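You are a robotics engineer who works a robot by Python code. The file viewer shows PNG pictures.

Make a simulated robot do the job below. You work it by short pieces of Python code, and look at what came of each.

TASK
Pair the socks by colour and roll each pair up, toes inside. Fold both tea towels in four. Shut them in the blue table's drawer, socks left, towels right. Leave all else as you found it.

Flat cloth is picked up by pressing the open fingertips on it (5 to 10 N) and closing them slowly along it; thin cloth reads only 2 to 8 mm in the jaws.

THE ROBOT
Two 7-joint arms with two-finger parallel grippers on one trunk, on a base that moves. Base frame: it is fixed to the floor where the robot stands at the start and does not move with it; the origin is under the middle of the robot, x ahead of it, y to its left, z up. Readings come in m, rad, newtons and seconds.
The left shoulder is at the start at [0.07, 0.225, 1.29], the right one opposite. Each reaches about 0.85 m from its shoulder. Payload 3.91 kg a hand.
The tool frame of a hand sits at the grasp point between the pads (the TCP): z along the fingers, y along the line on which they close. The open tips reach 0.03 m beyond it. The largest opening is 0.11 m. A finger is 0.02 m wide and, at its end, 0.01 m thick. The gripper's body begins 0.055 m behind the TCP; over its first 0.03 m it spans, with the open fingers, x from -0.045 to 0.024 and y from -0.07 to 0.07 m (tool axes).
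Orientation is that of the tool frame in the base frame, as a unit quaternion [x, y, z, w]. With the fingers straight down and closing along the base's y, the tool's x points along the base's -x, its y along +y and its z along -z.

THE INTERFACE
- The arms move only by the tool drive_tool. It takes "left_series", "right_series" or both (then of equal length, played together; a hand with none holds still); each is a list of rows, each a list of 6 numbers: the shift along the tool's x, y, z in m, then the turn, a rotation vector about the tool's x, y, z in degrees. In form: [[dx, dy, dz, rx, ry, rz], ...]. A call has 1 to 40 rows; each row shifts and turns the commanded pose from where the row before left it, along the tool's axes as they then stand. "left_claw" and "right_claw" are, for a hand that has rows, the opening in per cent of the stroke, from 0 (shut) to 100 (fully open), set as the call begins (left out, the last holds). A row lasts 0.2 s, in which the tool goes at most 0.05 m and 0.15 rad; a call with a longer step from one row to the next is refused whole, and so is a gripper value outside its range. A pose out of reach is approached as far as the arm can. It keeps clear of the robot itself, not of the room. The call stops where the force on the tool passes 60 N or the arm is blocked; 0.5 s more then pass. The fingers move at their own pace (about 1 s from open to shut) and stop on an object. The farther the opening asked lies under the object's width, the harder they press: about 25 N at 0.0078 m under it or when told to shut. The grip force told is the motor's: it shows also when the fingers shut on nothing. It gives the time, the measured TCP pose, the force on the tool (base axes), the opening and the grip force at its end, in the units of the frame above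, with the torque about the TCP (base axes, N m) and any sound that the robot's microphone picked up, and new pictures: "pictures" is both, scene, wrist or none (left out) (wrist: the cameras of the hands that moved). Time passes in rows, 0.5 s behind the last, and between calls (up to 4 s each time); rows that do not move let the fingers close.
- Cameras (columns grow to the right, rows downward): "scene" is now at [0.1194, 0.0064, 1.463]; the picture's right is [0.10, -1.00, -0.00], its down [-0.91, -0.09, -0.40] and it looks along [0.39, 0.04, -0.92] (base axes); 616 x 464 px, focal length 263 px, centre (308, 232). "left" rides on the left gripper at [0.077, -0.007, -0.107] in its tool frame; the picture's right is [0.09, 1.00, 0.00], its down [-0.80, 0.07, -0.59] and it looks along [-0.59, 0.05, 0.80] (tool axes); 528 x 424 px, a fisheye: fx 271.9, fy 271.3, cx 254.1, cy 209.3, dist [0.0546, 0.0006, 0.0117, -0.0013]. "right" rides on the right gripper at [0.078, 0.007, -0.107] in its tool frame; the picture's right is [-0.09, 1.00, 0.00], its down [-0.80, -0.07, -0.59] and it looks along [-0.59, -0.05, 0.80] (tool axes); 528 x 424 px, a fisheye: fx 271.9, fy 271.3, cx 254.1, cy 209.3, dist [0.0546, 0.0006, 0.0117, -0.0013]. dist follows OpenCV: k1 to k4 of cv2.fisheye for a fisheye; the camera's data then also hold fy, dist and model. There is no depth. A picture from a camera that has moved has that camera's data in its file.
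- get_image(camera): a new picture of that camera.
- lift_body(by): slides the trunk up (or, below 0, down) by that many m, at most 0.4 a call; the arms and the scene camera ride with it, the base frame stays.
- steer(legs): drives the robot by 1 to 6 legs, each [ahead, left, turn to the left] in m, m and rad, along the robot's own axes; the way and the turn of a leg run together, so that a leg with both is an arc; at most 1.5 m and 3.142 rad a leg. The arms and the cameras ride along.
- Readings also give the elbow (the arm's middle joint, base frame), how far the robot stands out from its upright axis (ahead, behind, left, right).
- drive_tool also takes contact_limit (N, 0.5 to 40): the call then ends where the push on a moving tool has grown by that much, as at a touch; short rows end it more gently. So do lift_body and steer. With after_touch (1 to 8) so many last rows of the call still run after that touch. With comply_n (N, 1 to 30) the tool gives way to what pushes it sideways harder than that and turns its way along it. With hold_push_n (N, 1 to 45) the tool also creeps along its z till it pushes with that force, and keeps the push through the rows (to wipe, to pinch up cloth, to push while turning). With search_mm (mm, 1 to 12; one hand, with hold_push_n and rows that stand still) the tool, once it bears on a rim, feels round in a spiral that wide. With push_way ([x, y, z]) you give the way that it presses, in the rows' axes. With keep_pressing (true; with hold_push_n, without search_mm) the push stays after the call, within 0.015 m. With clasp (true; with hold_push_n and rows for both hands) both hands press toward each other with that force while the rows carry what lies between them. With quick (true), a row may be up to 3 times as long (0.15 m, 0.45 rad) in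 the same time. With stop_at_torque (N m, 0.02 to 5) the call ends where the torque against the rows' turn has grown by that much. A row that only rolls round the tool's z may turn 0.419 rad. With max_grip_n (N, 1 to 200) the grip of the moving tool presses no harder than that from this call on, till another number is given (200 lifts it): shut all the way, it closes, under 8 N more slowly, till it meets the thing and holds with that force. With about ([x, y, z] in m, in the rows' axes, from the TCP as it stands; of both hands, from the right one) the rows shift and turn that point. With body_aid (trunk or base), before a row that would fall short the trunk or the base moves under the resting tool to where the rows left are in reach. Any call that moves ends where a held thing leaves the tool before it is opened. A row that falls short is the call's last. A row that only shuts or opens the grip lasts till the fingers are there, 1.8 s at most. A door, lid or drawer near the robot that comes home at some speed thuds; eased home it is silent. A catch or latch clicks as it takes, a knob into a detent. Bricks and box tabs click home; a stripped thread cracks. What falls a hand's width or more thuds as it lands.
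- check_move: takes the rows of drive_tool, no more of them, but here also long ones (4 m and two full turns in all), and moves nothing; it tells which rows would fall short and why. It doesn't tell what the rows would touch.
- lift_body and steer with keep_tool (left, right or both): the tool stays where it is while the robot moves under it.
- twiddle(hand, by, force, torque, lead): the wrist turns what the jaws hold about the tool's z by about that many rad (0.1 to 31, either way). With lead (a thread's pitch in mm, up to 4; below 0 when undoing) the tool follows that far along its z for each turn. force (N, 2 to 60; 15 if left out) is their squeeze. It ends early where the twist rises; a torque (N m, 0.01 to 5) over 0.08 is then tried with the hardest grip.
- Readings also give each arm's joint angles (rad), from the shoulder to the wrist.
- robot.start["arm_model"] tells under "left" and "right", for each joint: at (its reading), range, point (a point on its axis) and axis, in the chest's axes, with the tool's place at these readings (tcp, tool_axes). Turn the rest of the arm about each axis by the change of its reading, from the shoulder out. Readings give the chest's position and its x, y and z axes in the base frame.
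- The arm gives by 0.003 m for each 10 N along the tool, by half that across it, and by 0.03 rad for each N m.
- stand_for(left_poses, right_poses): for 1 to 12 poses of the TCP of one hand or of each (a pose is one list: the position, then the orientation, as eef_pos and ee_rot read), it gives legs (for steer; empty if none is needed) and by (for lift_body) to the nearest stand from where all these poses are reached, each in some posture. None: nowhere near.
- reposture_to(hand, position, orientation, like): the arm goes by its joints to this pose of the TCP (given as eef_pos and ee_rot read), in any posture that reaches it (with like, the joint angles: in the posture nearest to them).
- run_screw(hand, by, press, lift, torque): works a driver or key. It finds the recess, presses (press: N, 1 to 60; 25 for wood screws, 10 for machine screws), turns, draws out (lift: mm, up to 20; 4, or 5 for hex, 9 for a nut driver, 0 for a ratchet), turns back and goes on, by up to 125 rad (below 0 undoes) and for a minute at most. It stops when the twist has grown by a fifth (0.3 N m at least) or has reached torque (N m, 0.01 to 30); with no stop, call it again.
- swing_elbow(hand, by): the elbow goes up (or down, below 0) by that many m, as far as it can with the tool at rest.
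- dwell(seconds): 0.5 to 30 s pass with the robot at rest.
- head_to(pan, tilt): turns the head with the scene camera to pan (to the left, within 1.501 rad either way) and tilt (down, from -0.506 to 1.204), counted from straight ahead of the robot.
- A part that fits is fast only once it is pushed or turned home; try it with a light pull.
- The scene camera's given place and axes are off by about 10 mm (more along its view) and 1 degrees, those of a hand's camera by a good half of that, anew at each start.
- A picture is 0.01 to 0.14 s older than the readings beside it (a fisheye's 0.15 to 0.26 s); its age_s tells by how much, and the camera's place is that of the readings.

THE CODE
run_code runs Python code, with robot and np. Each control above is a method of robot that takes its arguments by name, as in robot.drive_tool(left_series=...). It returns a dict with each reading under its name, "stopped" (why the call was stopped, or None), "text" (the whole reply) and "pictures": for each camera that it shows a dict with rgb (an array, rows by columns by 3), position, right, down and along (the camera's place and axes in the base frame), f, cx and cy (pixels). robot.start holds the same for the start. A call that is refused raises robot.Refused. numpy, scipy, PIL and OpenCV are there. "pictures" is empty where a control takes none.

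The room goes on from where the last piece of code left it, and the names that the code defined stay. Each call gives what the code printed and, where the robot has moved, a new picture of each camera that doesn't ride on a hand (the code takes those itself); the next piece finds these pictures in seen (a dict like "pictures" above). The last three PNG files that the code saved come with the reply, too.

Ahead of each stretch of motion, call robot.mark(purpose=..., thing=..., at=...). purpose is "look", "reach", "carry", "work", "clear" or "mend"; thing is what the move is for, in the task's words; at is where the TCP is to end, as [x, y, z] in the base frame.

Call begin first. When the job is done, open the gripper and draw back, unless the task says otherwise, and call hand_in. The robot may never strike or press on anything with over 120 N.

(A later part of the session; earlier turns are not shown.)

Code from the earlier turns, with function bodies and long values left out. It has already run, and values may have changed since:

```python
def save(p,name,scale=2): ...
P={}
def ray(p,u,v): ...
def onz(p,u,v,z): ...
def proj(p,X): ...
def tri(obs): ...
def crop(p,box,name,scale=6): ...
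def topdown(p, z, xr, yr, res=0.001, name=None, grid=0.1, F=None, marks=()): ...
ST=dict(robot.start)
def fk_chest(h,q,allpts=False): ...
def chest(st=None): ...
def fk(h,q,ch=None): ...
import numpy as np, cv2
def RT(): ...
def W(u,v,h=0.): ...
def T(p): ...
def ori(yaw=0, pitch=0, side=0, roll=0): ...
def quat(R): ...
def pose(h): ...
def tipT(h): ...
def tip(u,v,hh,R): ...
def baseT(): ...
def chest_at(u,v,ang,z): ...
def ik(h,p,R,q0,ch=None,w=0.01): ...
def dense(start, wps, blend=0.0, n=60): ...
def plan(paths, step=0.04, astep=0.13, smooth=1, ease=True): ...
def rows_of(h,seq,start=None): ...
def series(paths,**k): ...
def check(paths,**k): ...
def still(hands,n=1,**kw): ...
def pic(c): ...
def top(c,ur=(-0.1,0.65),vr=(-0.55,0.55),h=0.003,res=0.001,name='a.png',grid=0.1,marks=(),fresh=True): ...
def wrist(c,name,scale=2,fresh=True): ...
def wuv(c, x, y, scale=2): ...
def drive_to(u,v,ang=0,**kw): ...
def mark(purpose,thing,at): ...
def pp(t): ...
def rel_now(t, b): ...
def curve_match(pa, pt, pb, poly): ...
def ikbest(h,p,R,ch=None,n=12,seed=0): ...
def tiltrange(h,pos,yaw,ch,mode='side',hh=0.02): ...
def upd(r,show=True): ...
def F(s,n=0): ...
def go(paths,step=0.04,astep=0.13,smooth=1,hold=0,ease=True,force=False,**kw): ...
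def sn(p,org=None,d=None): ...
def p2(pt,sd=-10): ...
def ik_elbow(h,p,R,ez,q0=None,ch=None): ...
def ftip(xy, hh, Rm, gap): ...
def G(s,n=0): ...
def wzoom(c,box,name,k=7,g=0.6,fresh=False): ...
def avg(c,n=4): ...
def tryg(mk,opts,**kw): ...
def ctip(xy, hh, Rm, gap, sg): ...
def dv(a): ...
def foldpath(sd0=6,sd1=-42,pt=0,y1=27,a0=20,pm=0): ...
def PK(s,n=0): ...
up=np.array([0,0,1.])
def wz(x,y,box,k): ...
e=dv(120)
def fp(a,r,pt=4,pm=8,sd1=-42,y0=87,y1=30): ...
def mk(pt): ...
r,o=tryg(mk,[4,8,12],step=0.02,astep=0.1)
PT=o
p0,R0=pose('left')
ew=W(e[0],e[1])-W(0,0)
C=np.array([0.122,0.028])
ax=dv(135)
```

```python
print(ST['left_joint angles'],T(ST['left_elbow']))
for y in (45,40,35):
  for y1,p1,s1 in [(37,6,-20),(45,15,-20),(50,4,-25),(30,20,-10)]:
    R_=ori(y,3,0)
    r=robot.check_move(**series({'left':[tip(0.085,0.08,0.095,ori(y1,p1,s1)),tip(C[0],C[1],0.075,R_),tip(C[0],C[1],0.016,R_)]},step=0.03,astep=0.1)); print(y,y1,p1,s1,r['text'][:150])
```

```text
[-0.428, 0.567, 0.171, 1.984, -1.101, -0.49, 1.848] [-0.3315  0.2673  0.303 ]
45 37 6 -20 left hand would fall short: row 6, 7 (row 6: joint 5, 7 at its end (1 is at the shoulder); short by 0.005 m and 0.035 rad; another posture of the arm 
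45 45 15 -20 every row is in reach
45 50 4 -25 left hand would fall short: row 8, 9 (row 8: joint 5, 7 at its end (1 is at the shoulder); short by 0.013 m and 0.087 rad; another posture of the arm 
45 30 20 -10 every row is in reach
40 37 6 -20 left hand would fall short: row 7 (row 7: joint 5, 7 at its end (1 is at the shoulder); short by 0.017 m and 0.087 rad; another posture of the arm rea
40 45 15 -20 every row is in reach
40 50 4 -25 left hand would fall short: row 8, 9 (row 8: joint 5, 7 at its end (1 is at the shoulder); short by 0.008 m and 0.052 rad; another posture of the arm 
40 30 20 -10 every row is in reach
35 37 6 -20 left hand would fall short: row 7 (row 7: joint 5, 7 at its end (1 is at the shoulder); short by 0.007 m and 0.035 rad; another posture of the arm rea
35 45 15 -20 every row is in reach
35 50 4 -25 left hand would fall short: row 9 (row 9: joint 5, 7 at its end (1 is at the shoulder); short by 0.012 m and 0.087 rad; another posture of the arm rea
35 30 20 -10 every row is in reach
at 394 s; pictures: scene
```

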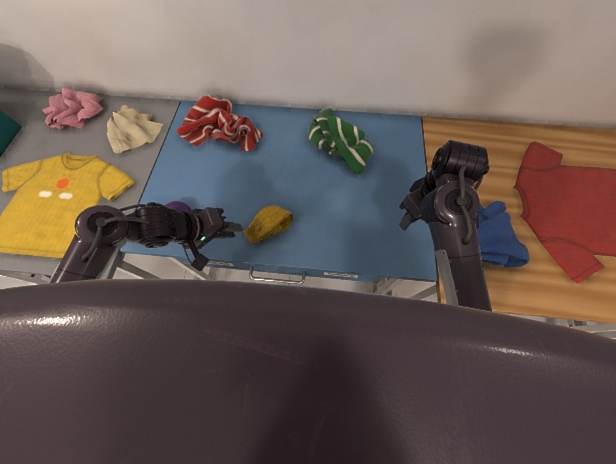

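```python
r=go({'left':[tip(0.085,0.08,0.095,ori(45,15,-20)),tip(C[0],C[1],0.075,ori(45,3,0))]},left_claw=92,step=0.03,astep=0.1); PT=3
avg('scene',3); avg('left',4)
wzoom('left',(300,380,860,760),'a.png',k=4,g=0.8); top('left',(0.02,0.22),(-0.08,0.14),0.03,0.00025,name='b.png',grid=0.02,fresh=False,marks=[C,C+ax*.05,C-ax*.05])
print(T(P['left']['position']),ST['left_joint angles'])
```

```text
t=397.6 stop=None | l tip [0.121, 0.029, 0.075] F[1.2, -0.4, 0.8] gap 0.1014 g0 | r tip [0.113, -0.337, 0.119] F[-0.1, 2.5, -0.2] gap 0.0465 g0
[ 0.0673 -0.0365  0.2086] [0.016, -0.155, 0.044, 1.758, -0.899, -1.815, 1.625]
at 398 s; pictures: scene, a.png, b.png
```

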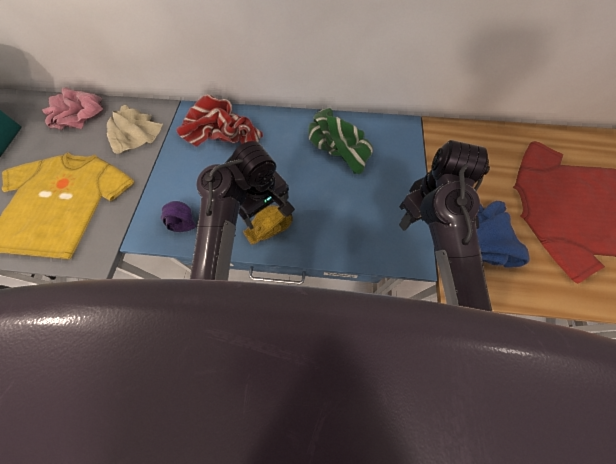

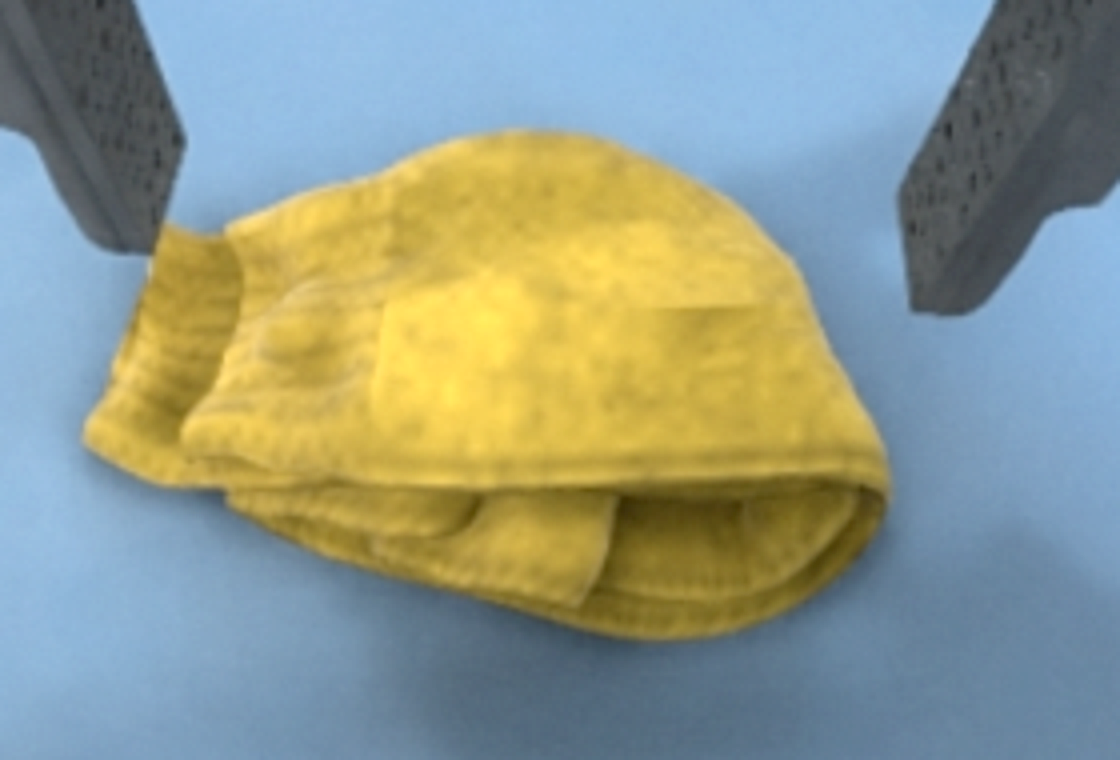

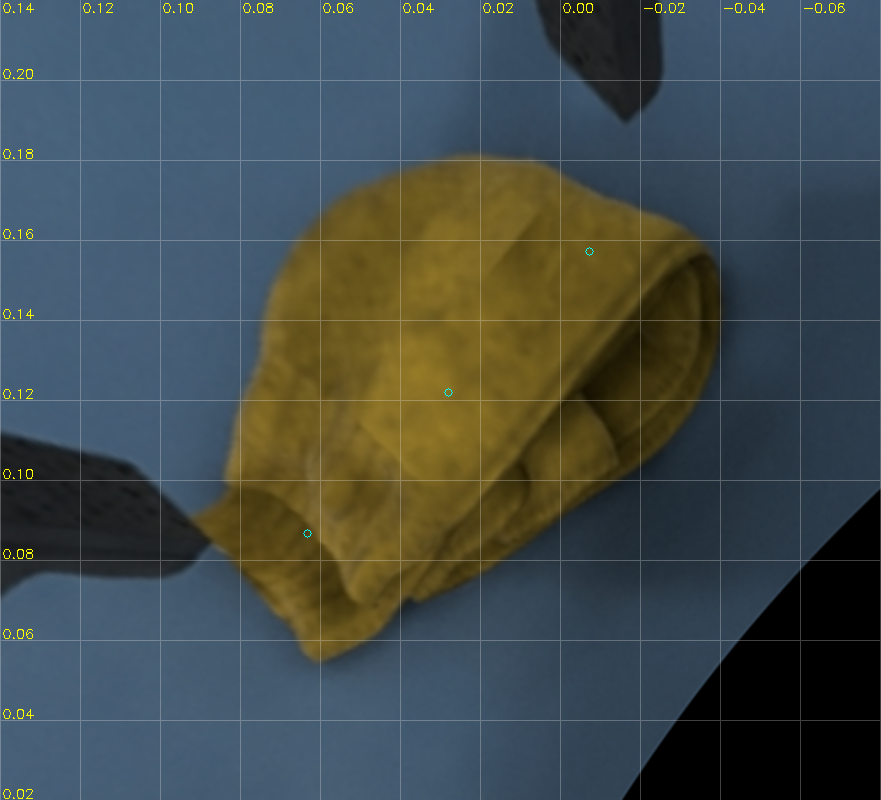

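```python
C=np.array([0.123,0.029])
R_=ori(44,3,-1.5)
r=go({'left':[ctip(C+ax*0.043,0.048,R_,0.101,1),ctip(C+ax*0.043,0.0165,R_,0.101,1)]},step=0.014)
wzoom('left',(300,330,860,740),'a.png',k=4,g=0.8,fresh=True)
r=go({'left':[ctip(C+ax*0.042,0.0165,ori(44,3,-1),0.062,1),ctip(C+ax*0.041,0.019,ori(44,3,0),0.046,1),ctip(C+ax*0.039,0.022,ori(44,3,0),0.034,1)]},step=0.005,left_claw=28,max_grip_n=12,hold=2)
wzoom('left',(300,280,860,740),'b.png',k=4,g=0.8,fresh=True)
```

```text
t=399.2 stop=None | l tip [0.128, 0.023, 0.018] F[-0.6, 2.0, 3.7] gap 0.1014 g0 | r tip [0.113, -0.337, 0.119] F[-0.1, 2.6, -0.1] gap 0.0465 g0
t=401.7 stop=None | l tip [0.107, 0.044, 0.021] F[1.6, 3.4, 1.3] gap 0.0575 g0 | r tip [0.113, -0.337, 0.119] F[-0.1, 2.6, -0.1] gap 0.0465 g0
    {'left_mean force': [0.38, 3.88, 1.11], 'right_mean force': [-0.99, 2.33, -0.12]}
at 403 s; pictures: scene, a.png, b.png
```

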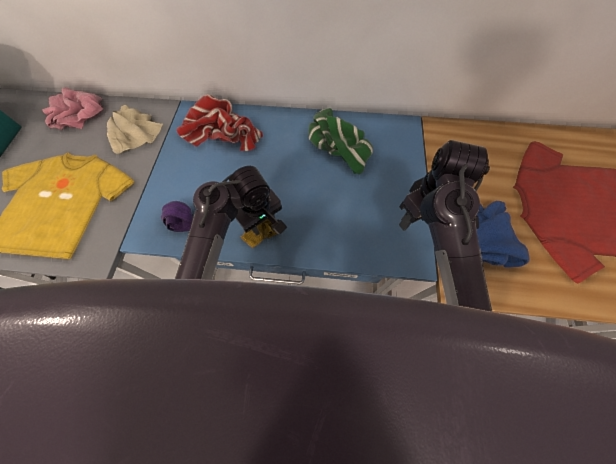

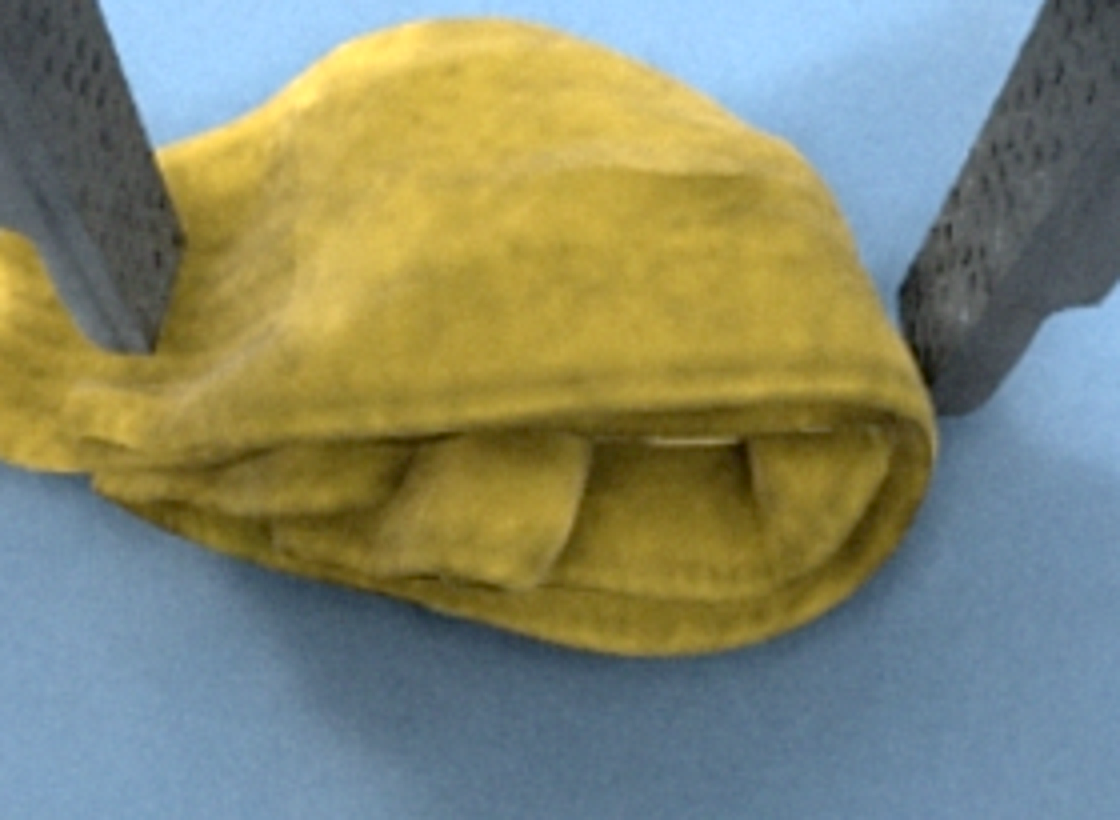

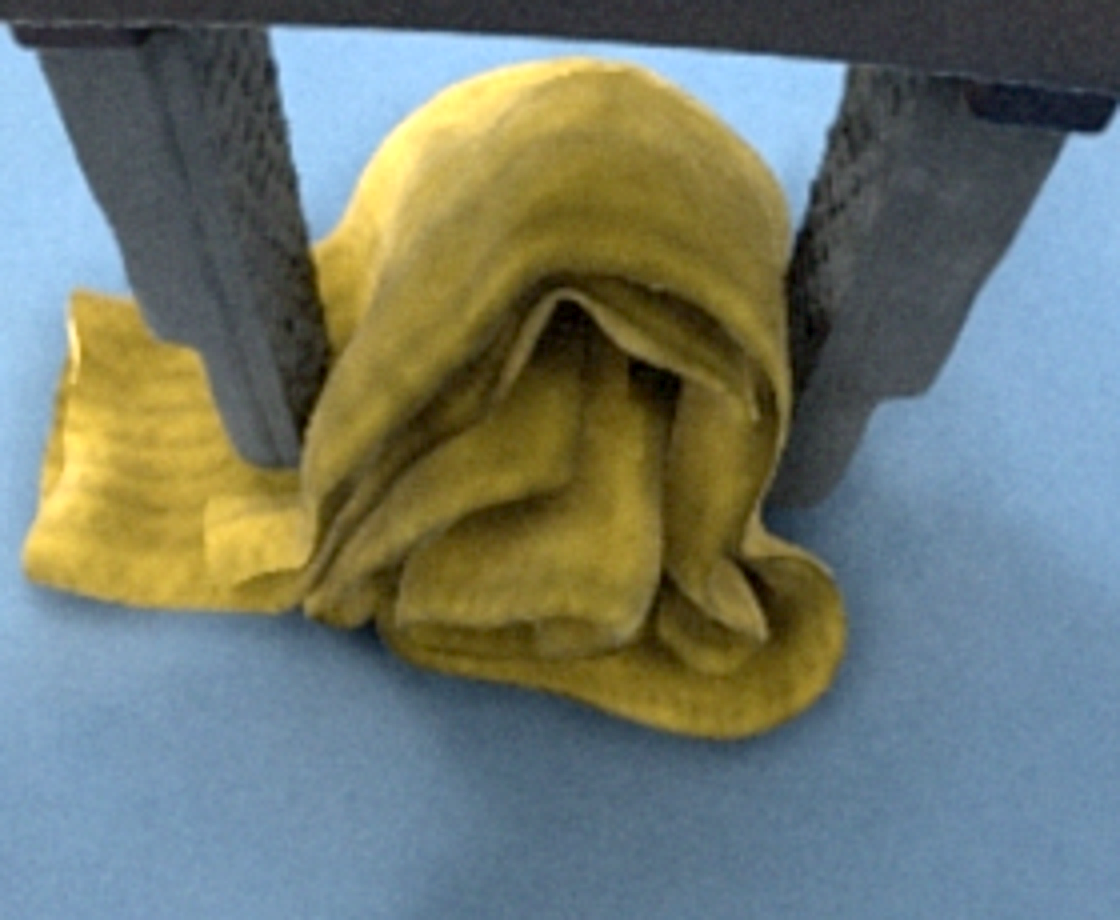

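```python
p0,R0=pose('left')
r=go({'left':[(p0+up*0.002,R0)]},step=0.002,left_claw=24,hold=3)
wzoom('left',(300,280,860,740),'a.png',k=4,g=0.8,fresh=True)
if ST['left_finger_gap']<0.03:
    mark('carry','yellow socks (roll) out of the way',W(0.23,0.32,0.05))
    r=go({'left':[(p0+up*0.015,R0),(p0+up*0.05,R0)]},step=0.012)
    wzoom('left',(300,280,860,740),'b.png',k=4,g=0.8,fresh=True); crop(pic('scene'),(215,160,315,250),'c.png',9)
```

```text
t=404.3 stop=None | l tip [0.107, 0.044, 0.023] F[2.1, 4.4, 0.1] gap 0.0268 g1 | r tip [0.113, -0.337, 0.119] F[-0.1, 2.5, -0.1] gap 0.0465 g0
    {'left_mean force': [0.25, 4.89, 0.03], 'right_mean force': [-0.97, 2.33, -0.13]}
t=407.0 stop=None | l tip [0.106, 0.043, 0.071] F[1.2, 3.2, 0.8] gap 0.0265 g0 | r tip [0.113, -0.337, 0.119] F[0.2, 1.2, -0.3] gap 0.0465 g0
at 409 s; pictures: scene, a.png, b.png, c.png
```

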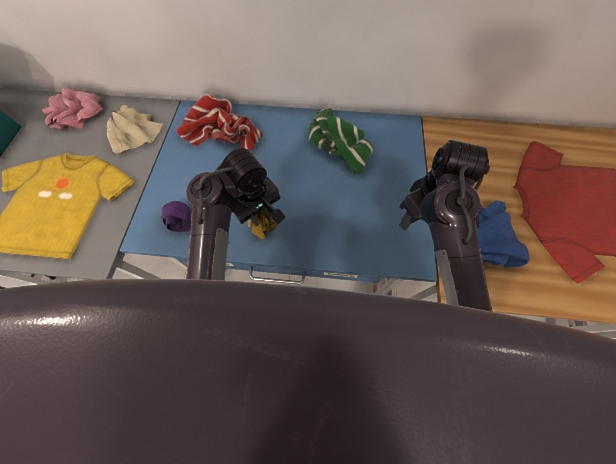

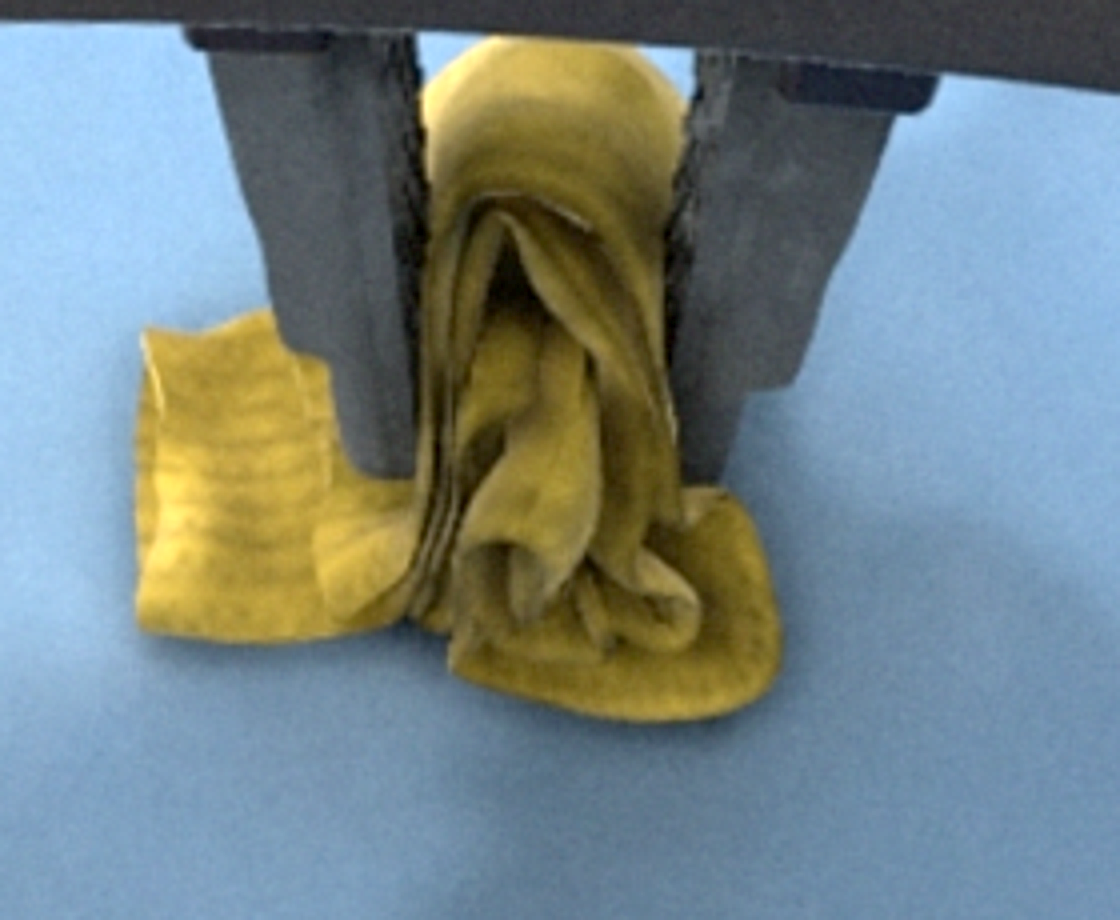

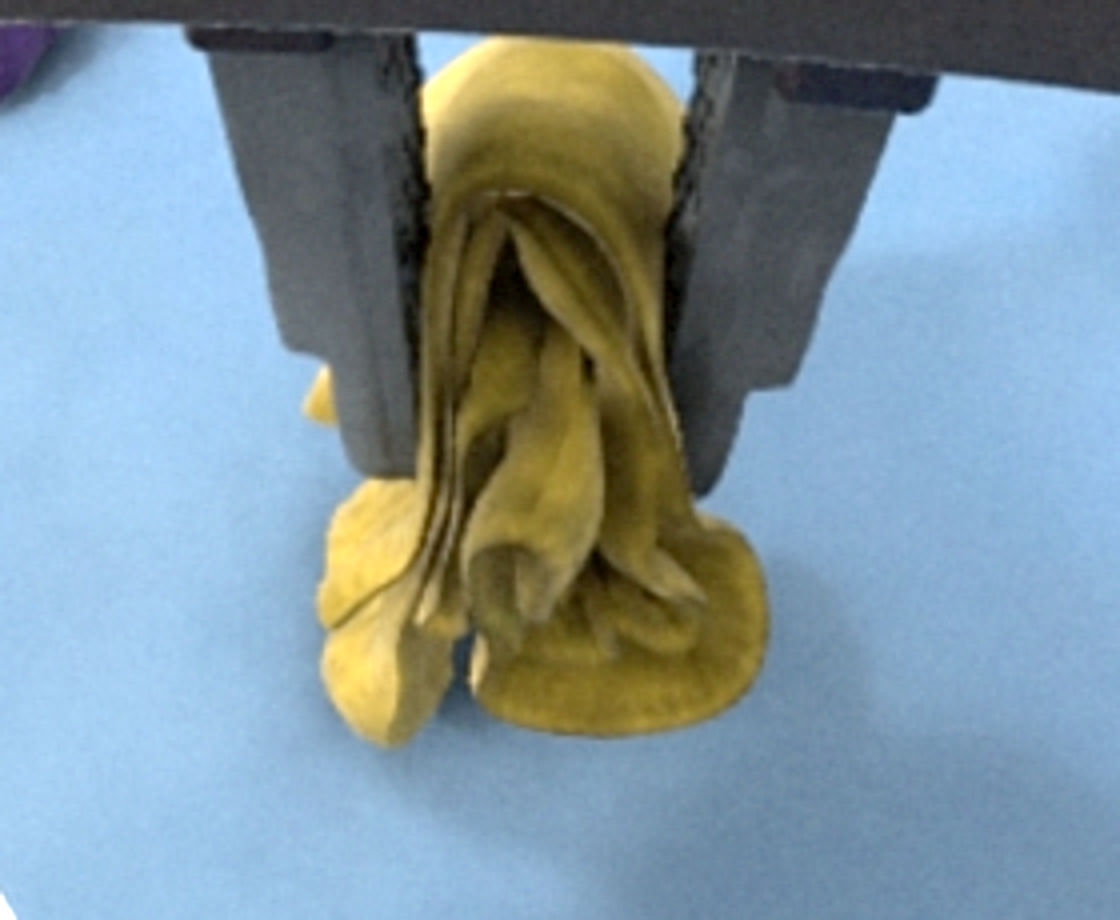

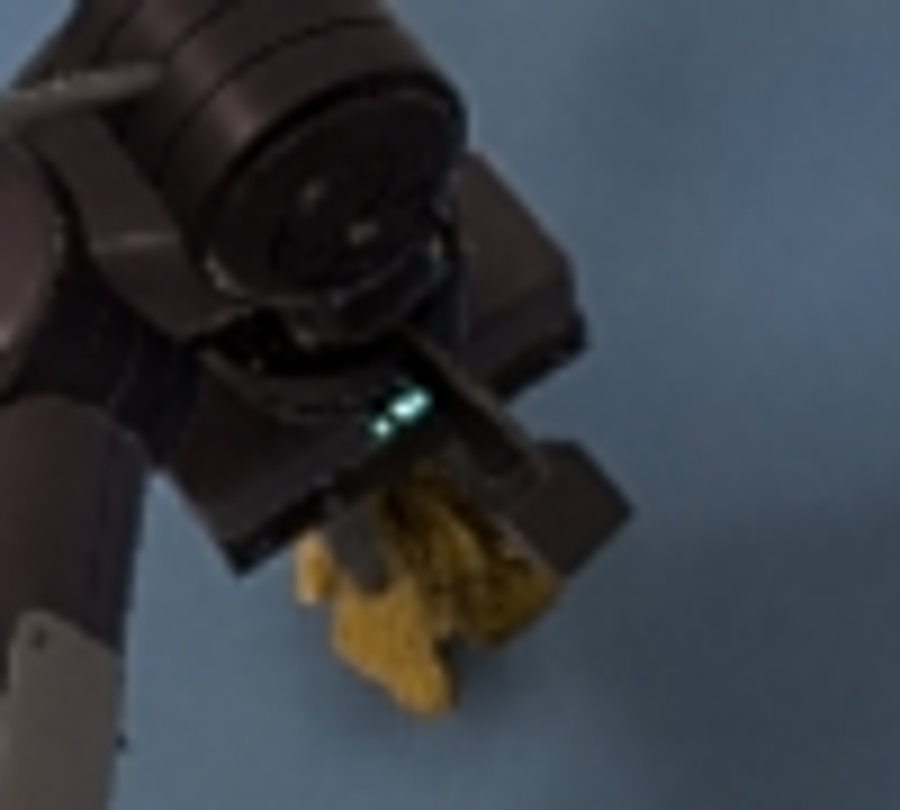

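```python
b=(-0.312,0.0,0)
def mk(o):
    yaw,pt,sd=o; ee=dv(90+yaw); L=np.array([0.245,0.345])
    a=L-ee*0.055; b_=L-ee*0.025
    return {'left':[tip(0.19,0.215,0.09,ori((44+yaw)/2,pt+4,sd*0.4)),tip(a[0],a[1],0.07,ori(yaw,pt,sd)),tip(b_[0],b_[1],0.047,ori(yaw,pt,sd)),tip(L[0],L[1],0.034,ori(yaw,pt,sd))]}
drive_to(*b)
r,o=tryg(mk,[(5,3,-45),(10,5,-45),(10,10,-42),(15,10,-40)],step=0.025,astep=0.11); YO=o
wzoom('left',(300,280,860,780),'a.png',k=4,g=0.8,fresh=True); crop(pic('scene'),(165,130,275,240),'b.png',9)
```

```text
t=414.8 stop=None | l tip [0.106, 0.167, 0.072] F[-0.3, 2.8, -0.5] gap 0.0265 g0 | r tip [0.114, -0.214, 0.119] F[-0.4, 2.2, -0.3] gap 0.0465 g0
base [-0.3176  0.0016  0.0421]
option (15, 10, -40)
t=420.9 stop=None | l tip [0.245, 0.346, 0.035] F[-0.2, 2.2, 0.7] gap 0.0265 g1 | r tip [0.114, -0.212, 0.12] F[-1.9, 2.0, 1.1] gap 0.0465 g0
at 423 s; pictures: scene, a.png, b.png
```

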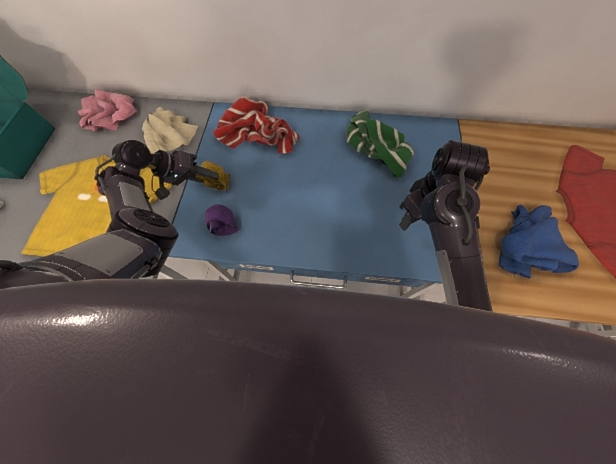

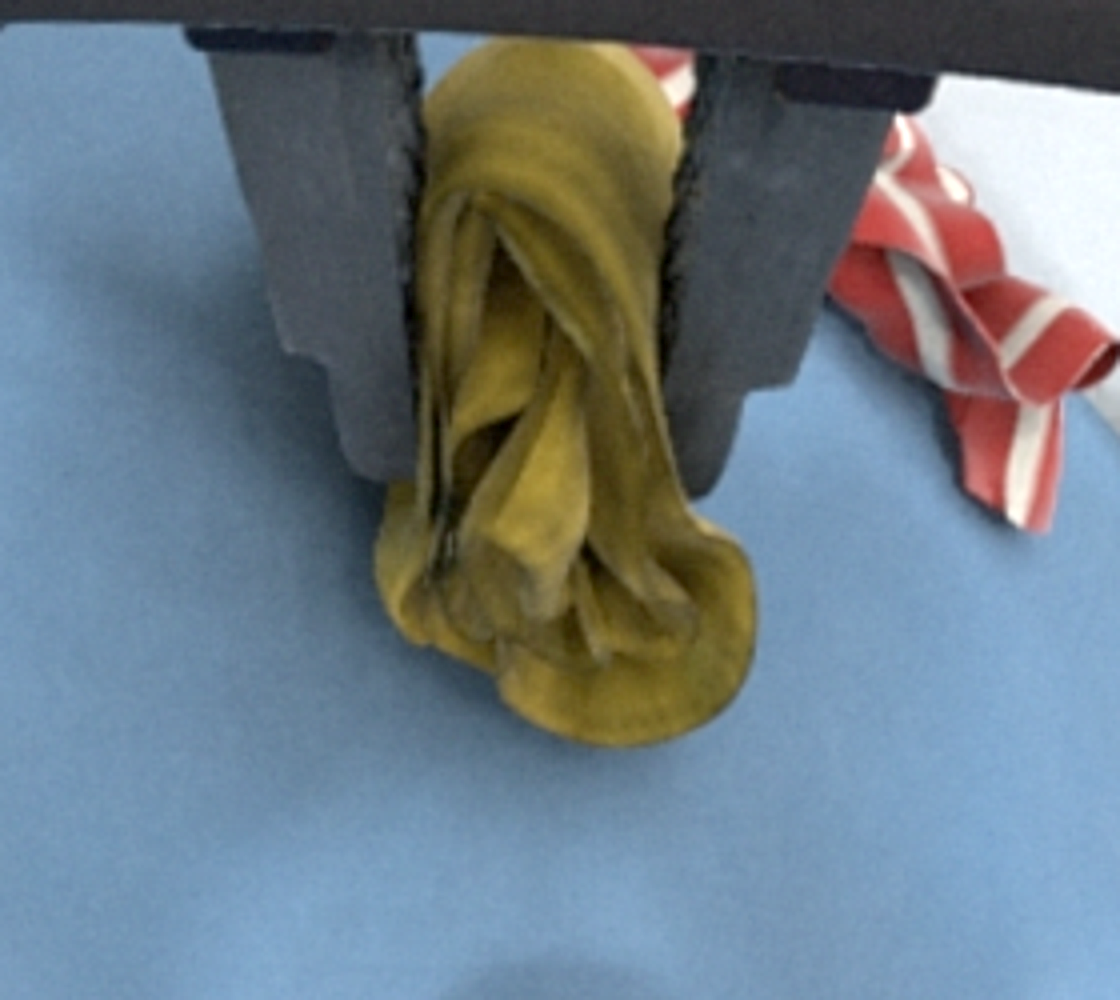

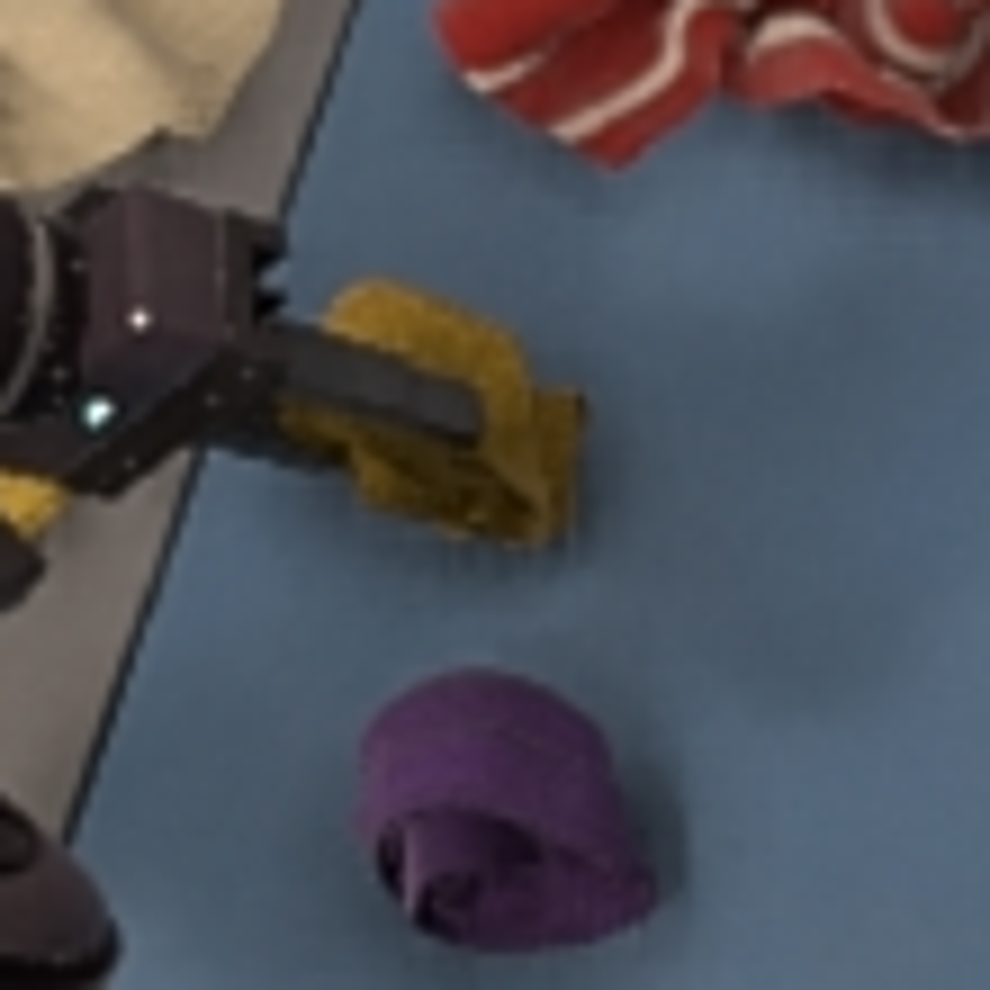

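```python
p0,R0=pose('left'); q=T(p0+R0[:,2]*0.03+R0[:,1]*0.013); print(q); ee=dv(105)
q2=q[:2]+ee*0.012
def mk(pt): return {'left':[ctip(q2,0.0225,ori(15,10,-40),0.0265,1),ctip(q2+ee*0.004,0.0225,ori(15,(10+pt)/2,-27),0.0265,1),ctip(q2+ee*0.004,0.021,ori(15,pt,-12),0.0265,1)]}
r,o=tryg(mk,[3,6,10],step=0.012,astep=0.11)
mark('clear','yellow socks (roll)',W(q[0],q[1]-0.03,0.13))
r=go({'left':[ctip(q2+ee*0.007,0.021,ori(15,o,-10),0.09,1)]},step=0.007,left_claw=82,hold=1)
wzoom('left',(300,280,860,740),'a.png',k=4,g=0.8,fresh=True)
```

```text
[0.2436 0.3557 0.0266]
option 3
t=430.2 stop=None | l tip [0.243, 0.358, 0.023] F[0.2, 2.4, 0.6] gap 0.0265 g0 | r tip [0.114, -0.212, 0.12] F[-1.7, 1.9, 1.1] gap 0.0465 g0
t=431.7 stop=None | l tip [0.25, 0.331, 0.029] F[1.6, 2.7, 0.4] gap 0.0902 g0 | r tip [0.114, -0.212, 0.12] F[-1.7, 1.9, 1.1] gap 0.0465 g0
at 432 s; pictures: scene, a.png
```

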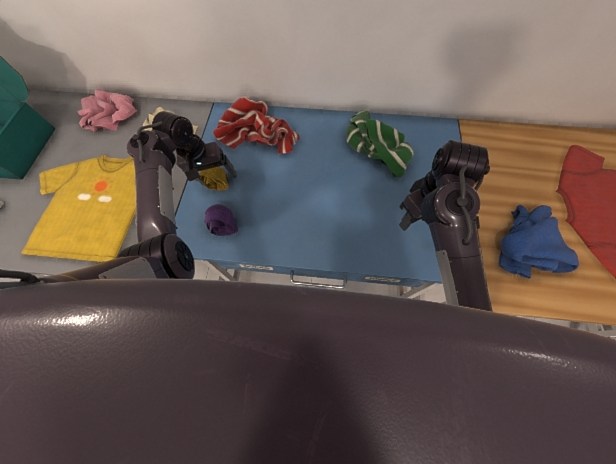

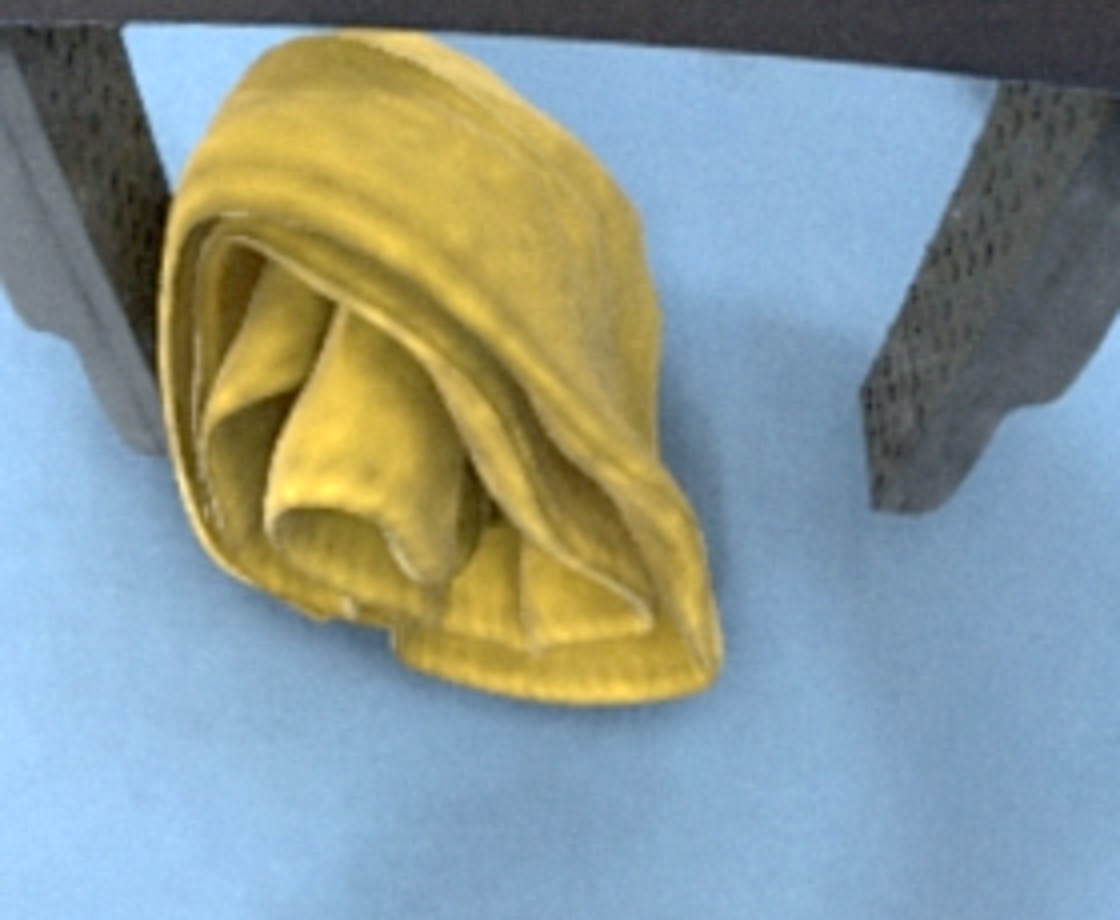

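```python
p0,R0=pose('left'); ew=W(*dv(105))-W(0,0)
r=go({'left':[(p0+ew*0.012+up*0.003,R0),(p0+ew*0.018+up*0.04,R0),(p0+ew*0.01+up*0.095,ori(12,8,-6))]},step=0.022,left_claw=100)
avg('scene',8); avg('left',3)
wzoom('left',(300,400,860,840),'a.png',k=4,g=0.8); top('scene',(0.0,0.66),(-0.48,0.48),0.025,0.0008,name='b.png',grid=0.1,fresh=False); crop(P['scene'],(200,85,430,185),'c.png',5)
```

```text
t=433.5 stop=None | l tip [0.25, 0.344, 0.123] F[0.0, 0.9, 1.5] gap 0.1100 g0 | r tip [0.114, -0.212, 0.119] F[-1.7, 1.9, 1.1] gap 0.0465 g0
at 433 s; pictures: scene, a.png, b.png, c.png
```

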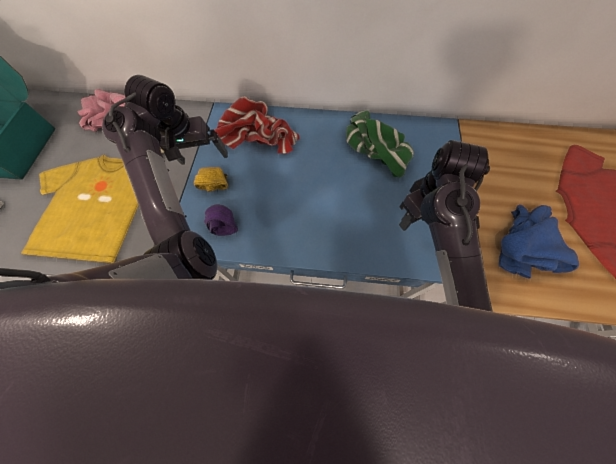

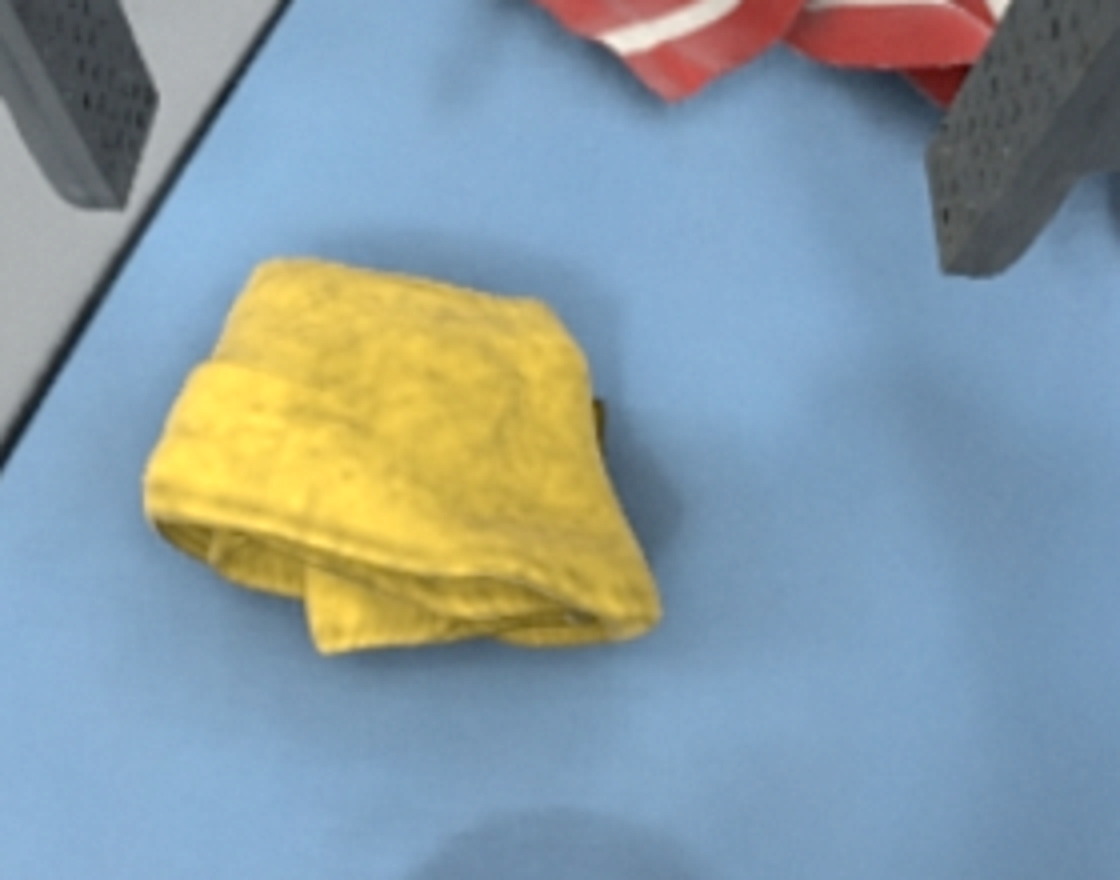

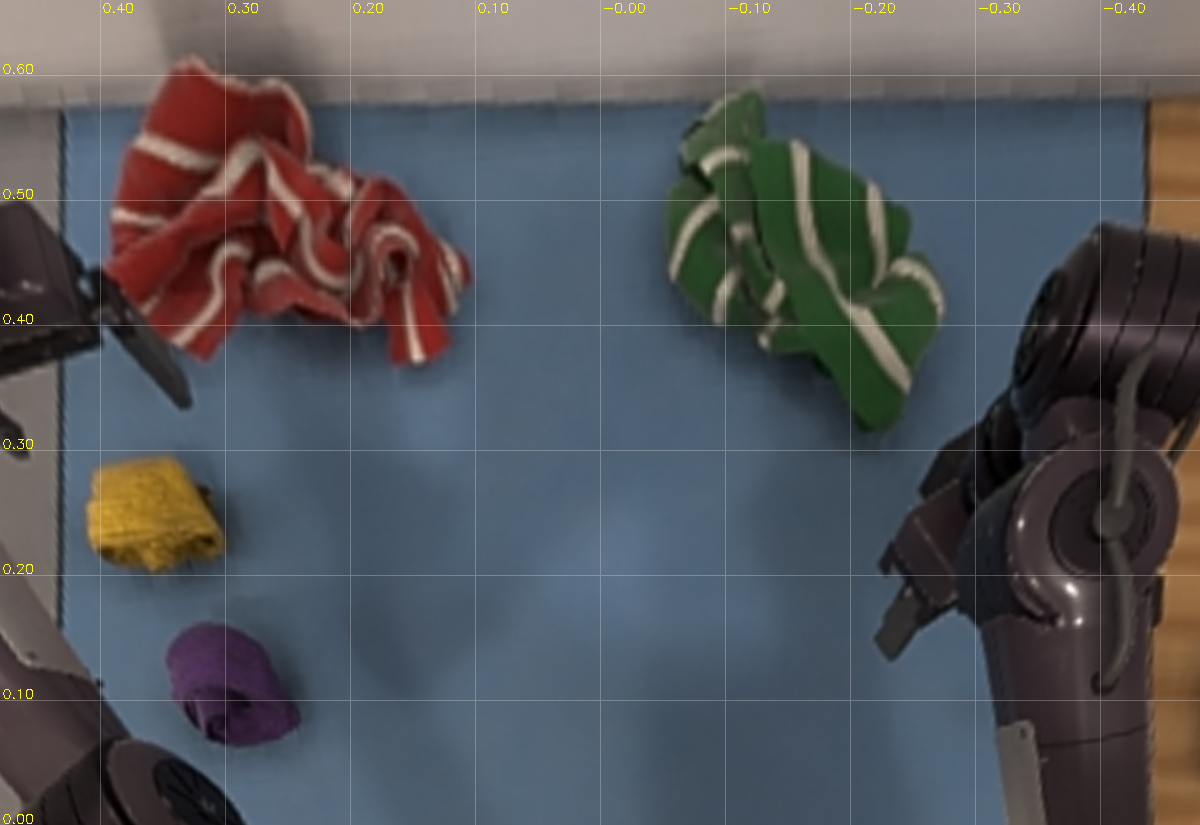

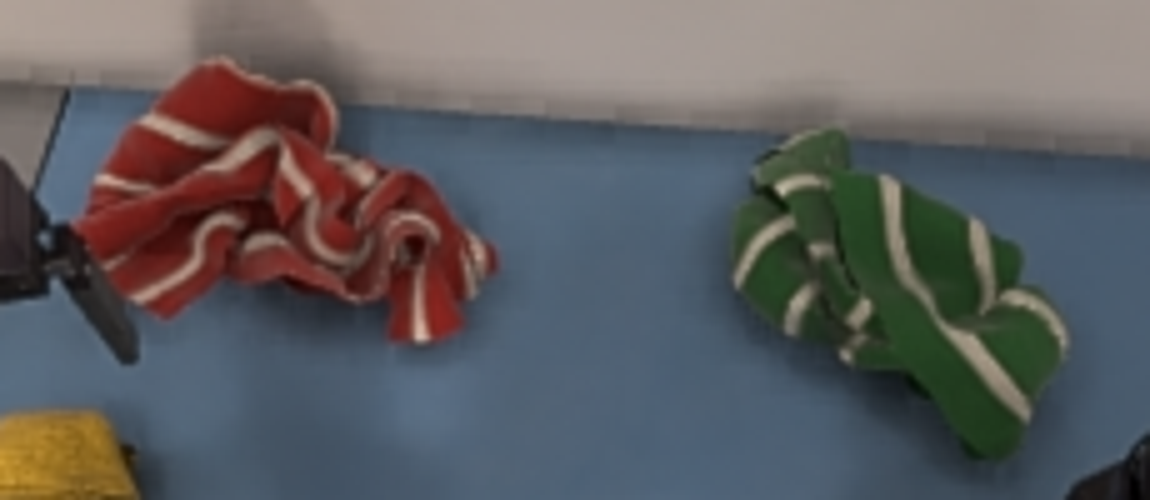

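```python
mark('reach','green tea towel',W(0.36,-0.2,0.06))
def mk(o):
    y,pt=o; return {'right':[tip(0.25,-0.2,0.16,ori((48+y)/2,pt*0.6,0)),tip(0.385,-0.18,0.17,ori(y,pt,0))]}
r,o=tryg(mk,[(10,22),(10,30),(20,25),(20,35)],step=0.045,astep=0.14)
avg('right',5); wrist('right','a.png',fresh=False)
top('right',(0.28,0.62),(-0.32,0.0),0.035,0.0003,name='b.png',grid=0.04,fresh=False); print(T(P['right']['position']))
```

```text
option (10, 22)
t=435.4 stop=None | l tip [0.25, 0.344, 0.123] F[0.3, 0.7, 1.7] gap 0.1100 g0 | r tip [0.385, -0.179, 0.171] F[-0.7, 3.2, 1.0] gap 0.0465 g0
[ 0.2636 -0.1943  0.2695]
at 435 s; pictures: scene, a.png, b.png
```

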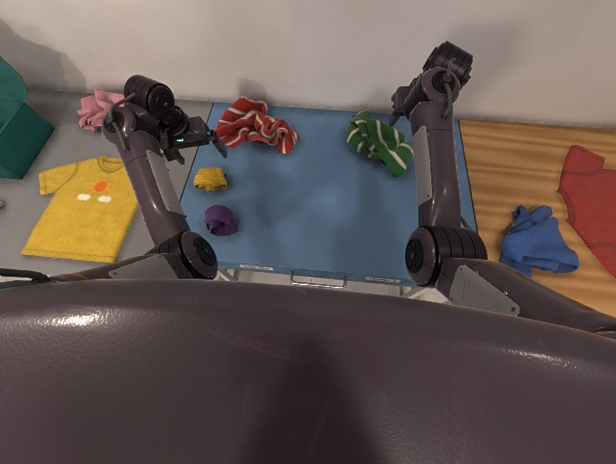

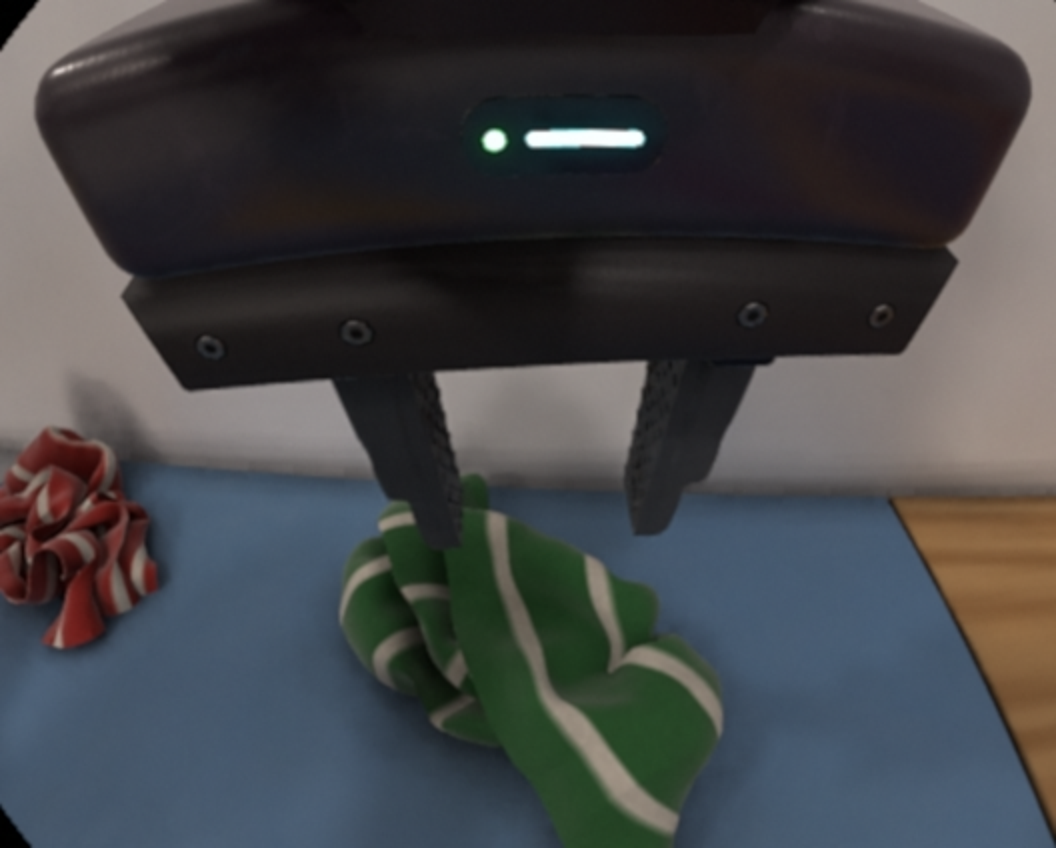

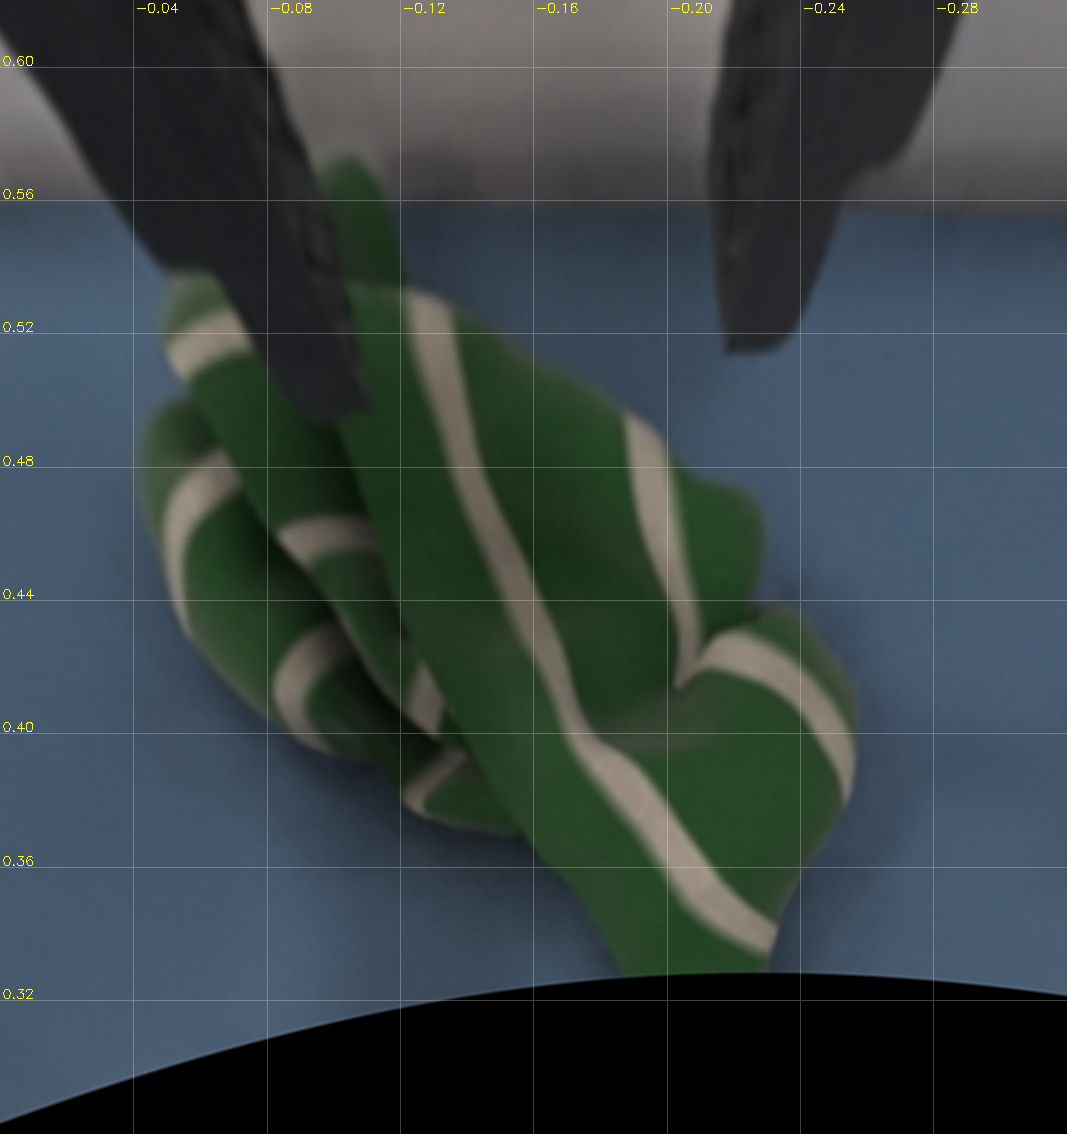

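```python
def mk(pt): return {'right':[tip(0.335,-0.2,0.085,ori(22,pt,0))]}
r,o=tryg(mk,[10,15,20],step=0.03,astep=0.1)
avg('right',5); wrist('right','a.png',fresh=False)
top('right',(0.26,0.46),(-0.30,-0.08),0.025,0.0002,name='b.png',grid=0.02,fresh=False); print(T(P['right']['position']))
```

```text
option 10
t=436.9 stop=None | l tip [0.25, 0.344, 0.123] F[0.5, 0.7, 2.0] gap 0.1100 g0 | r tip [0.335, -0.202, 0.084] F[-0.0, 1.8, 1.5] gap 0.0465 g0
[ 0.2385 -0.2328  0.2047]
at 437 s; pictures: scene, a.png, b.png
```

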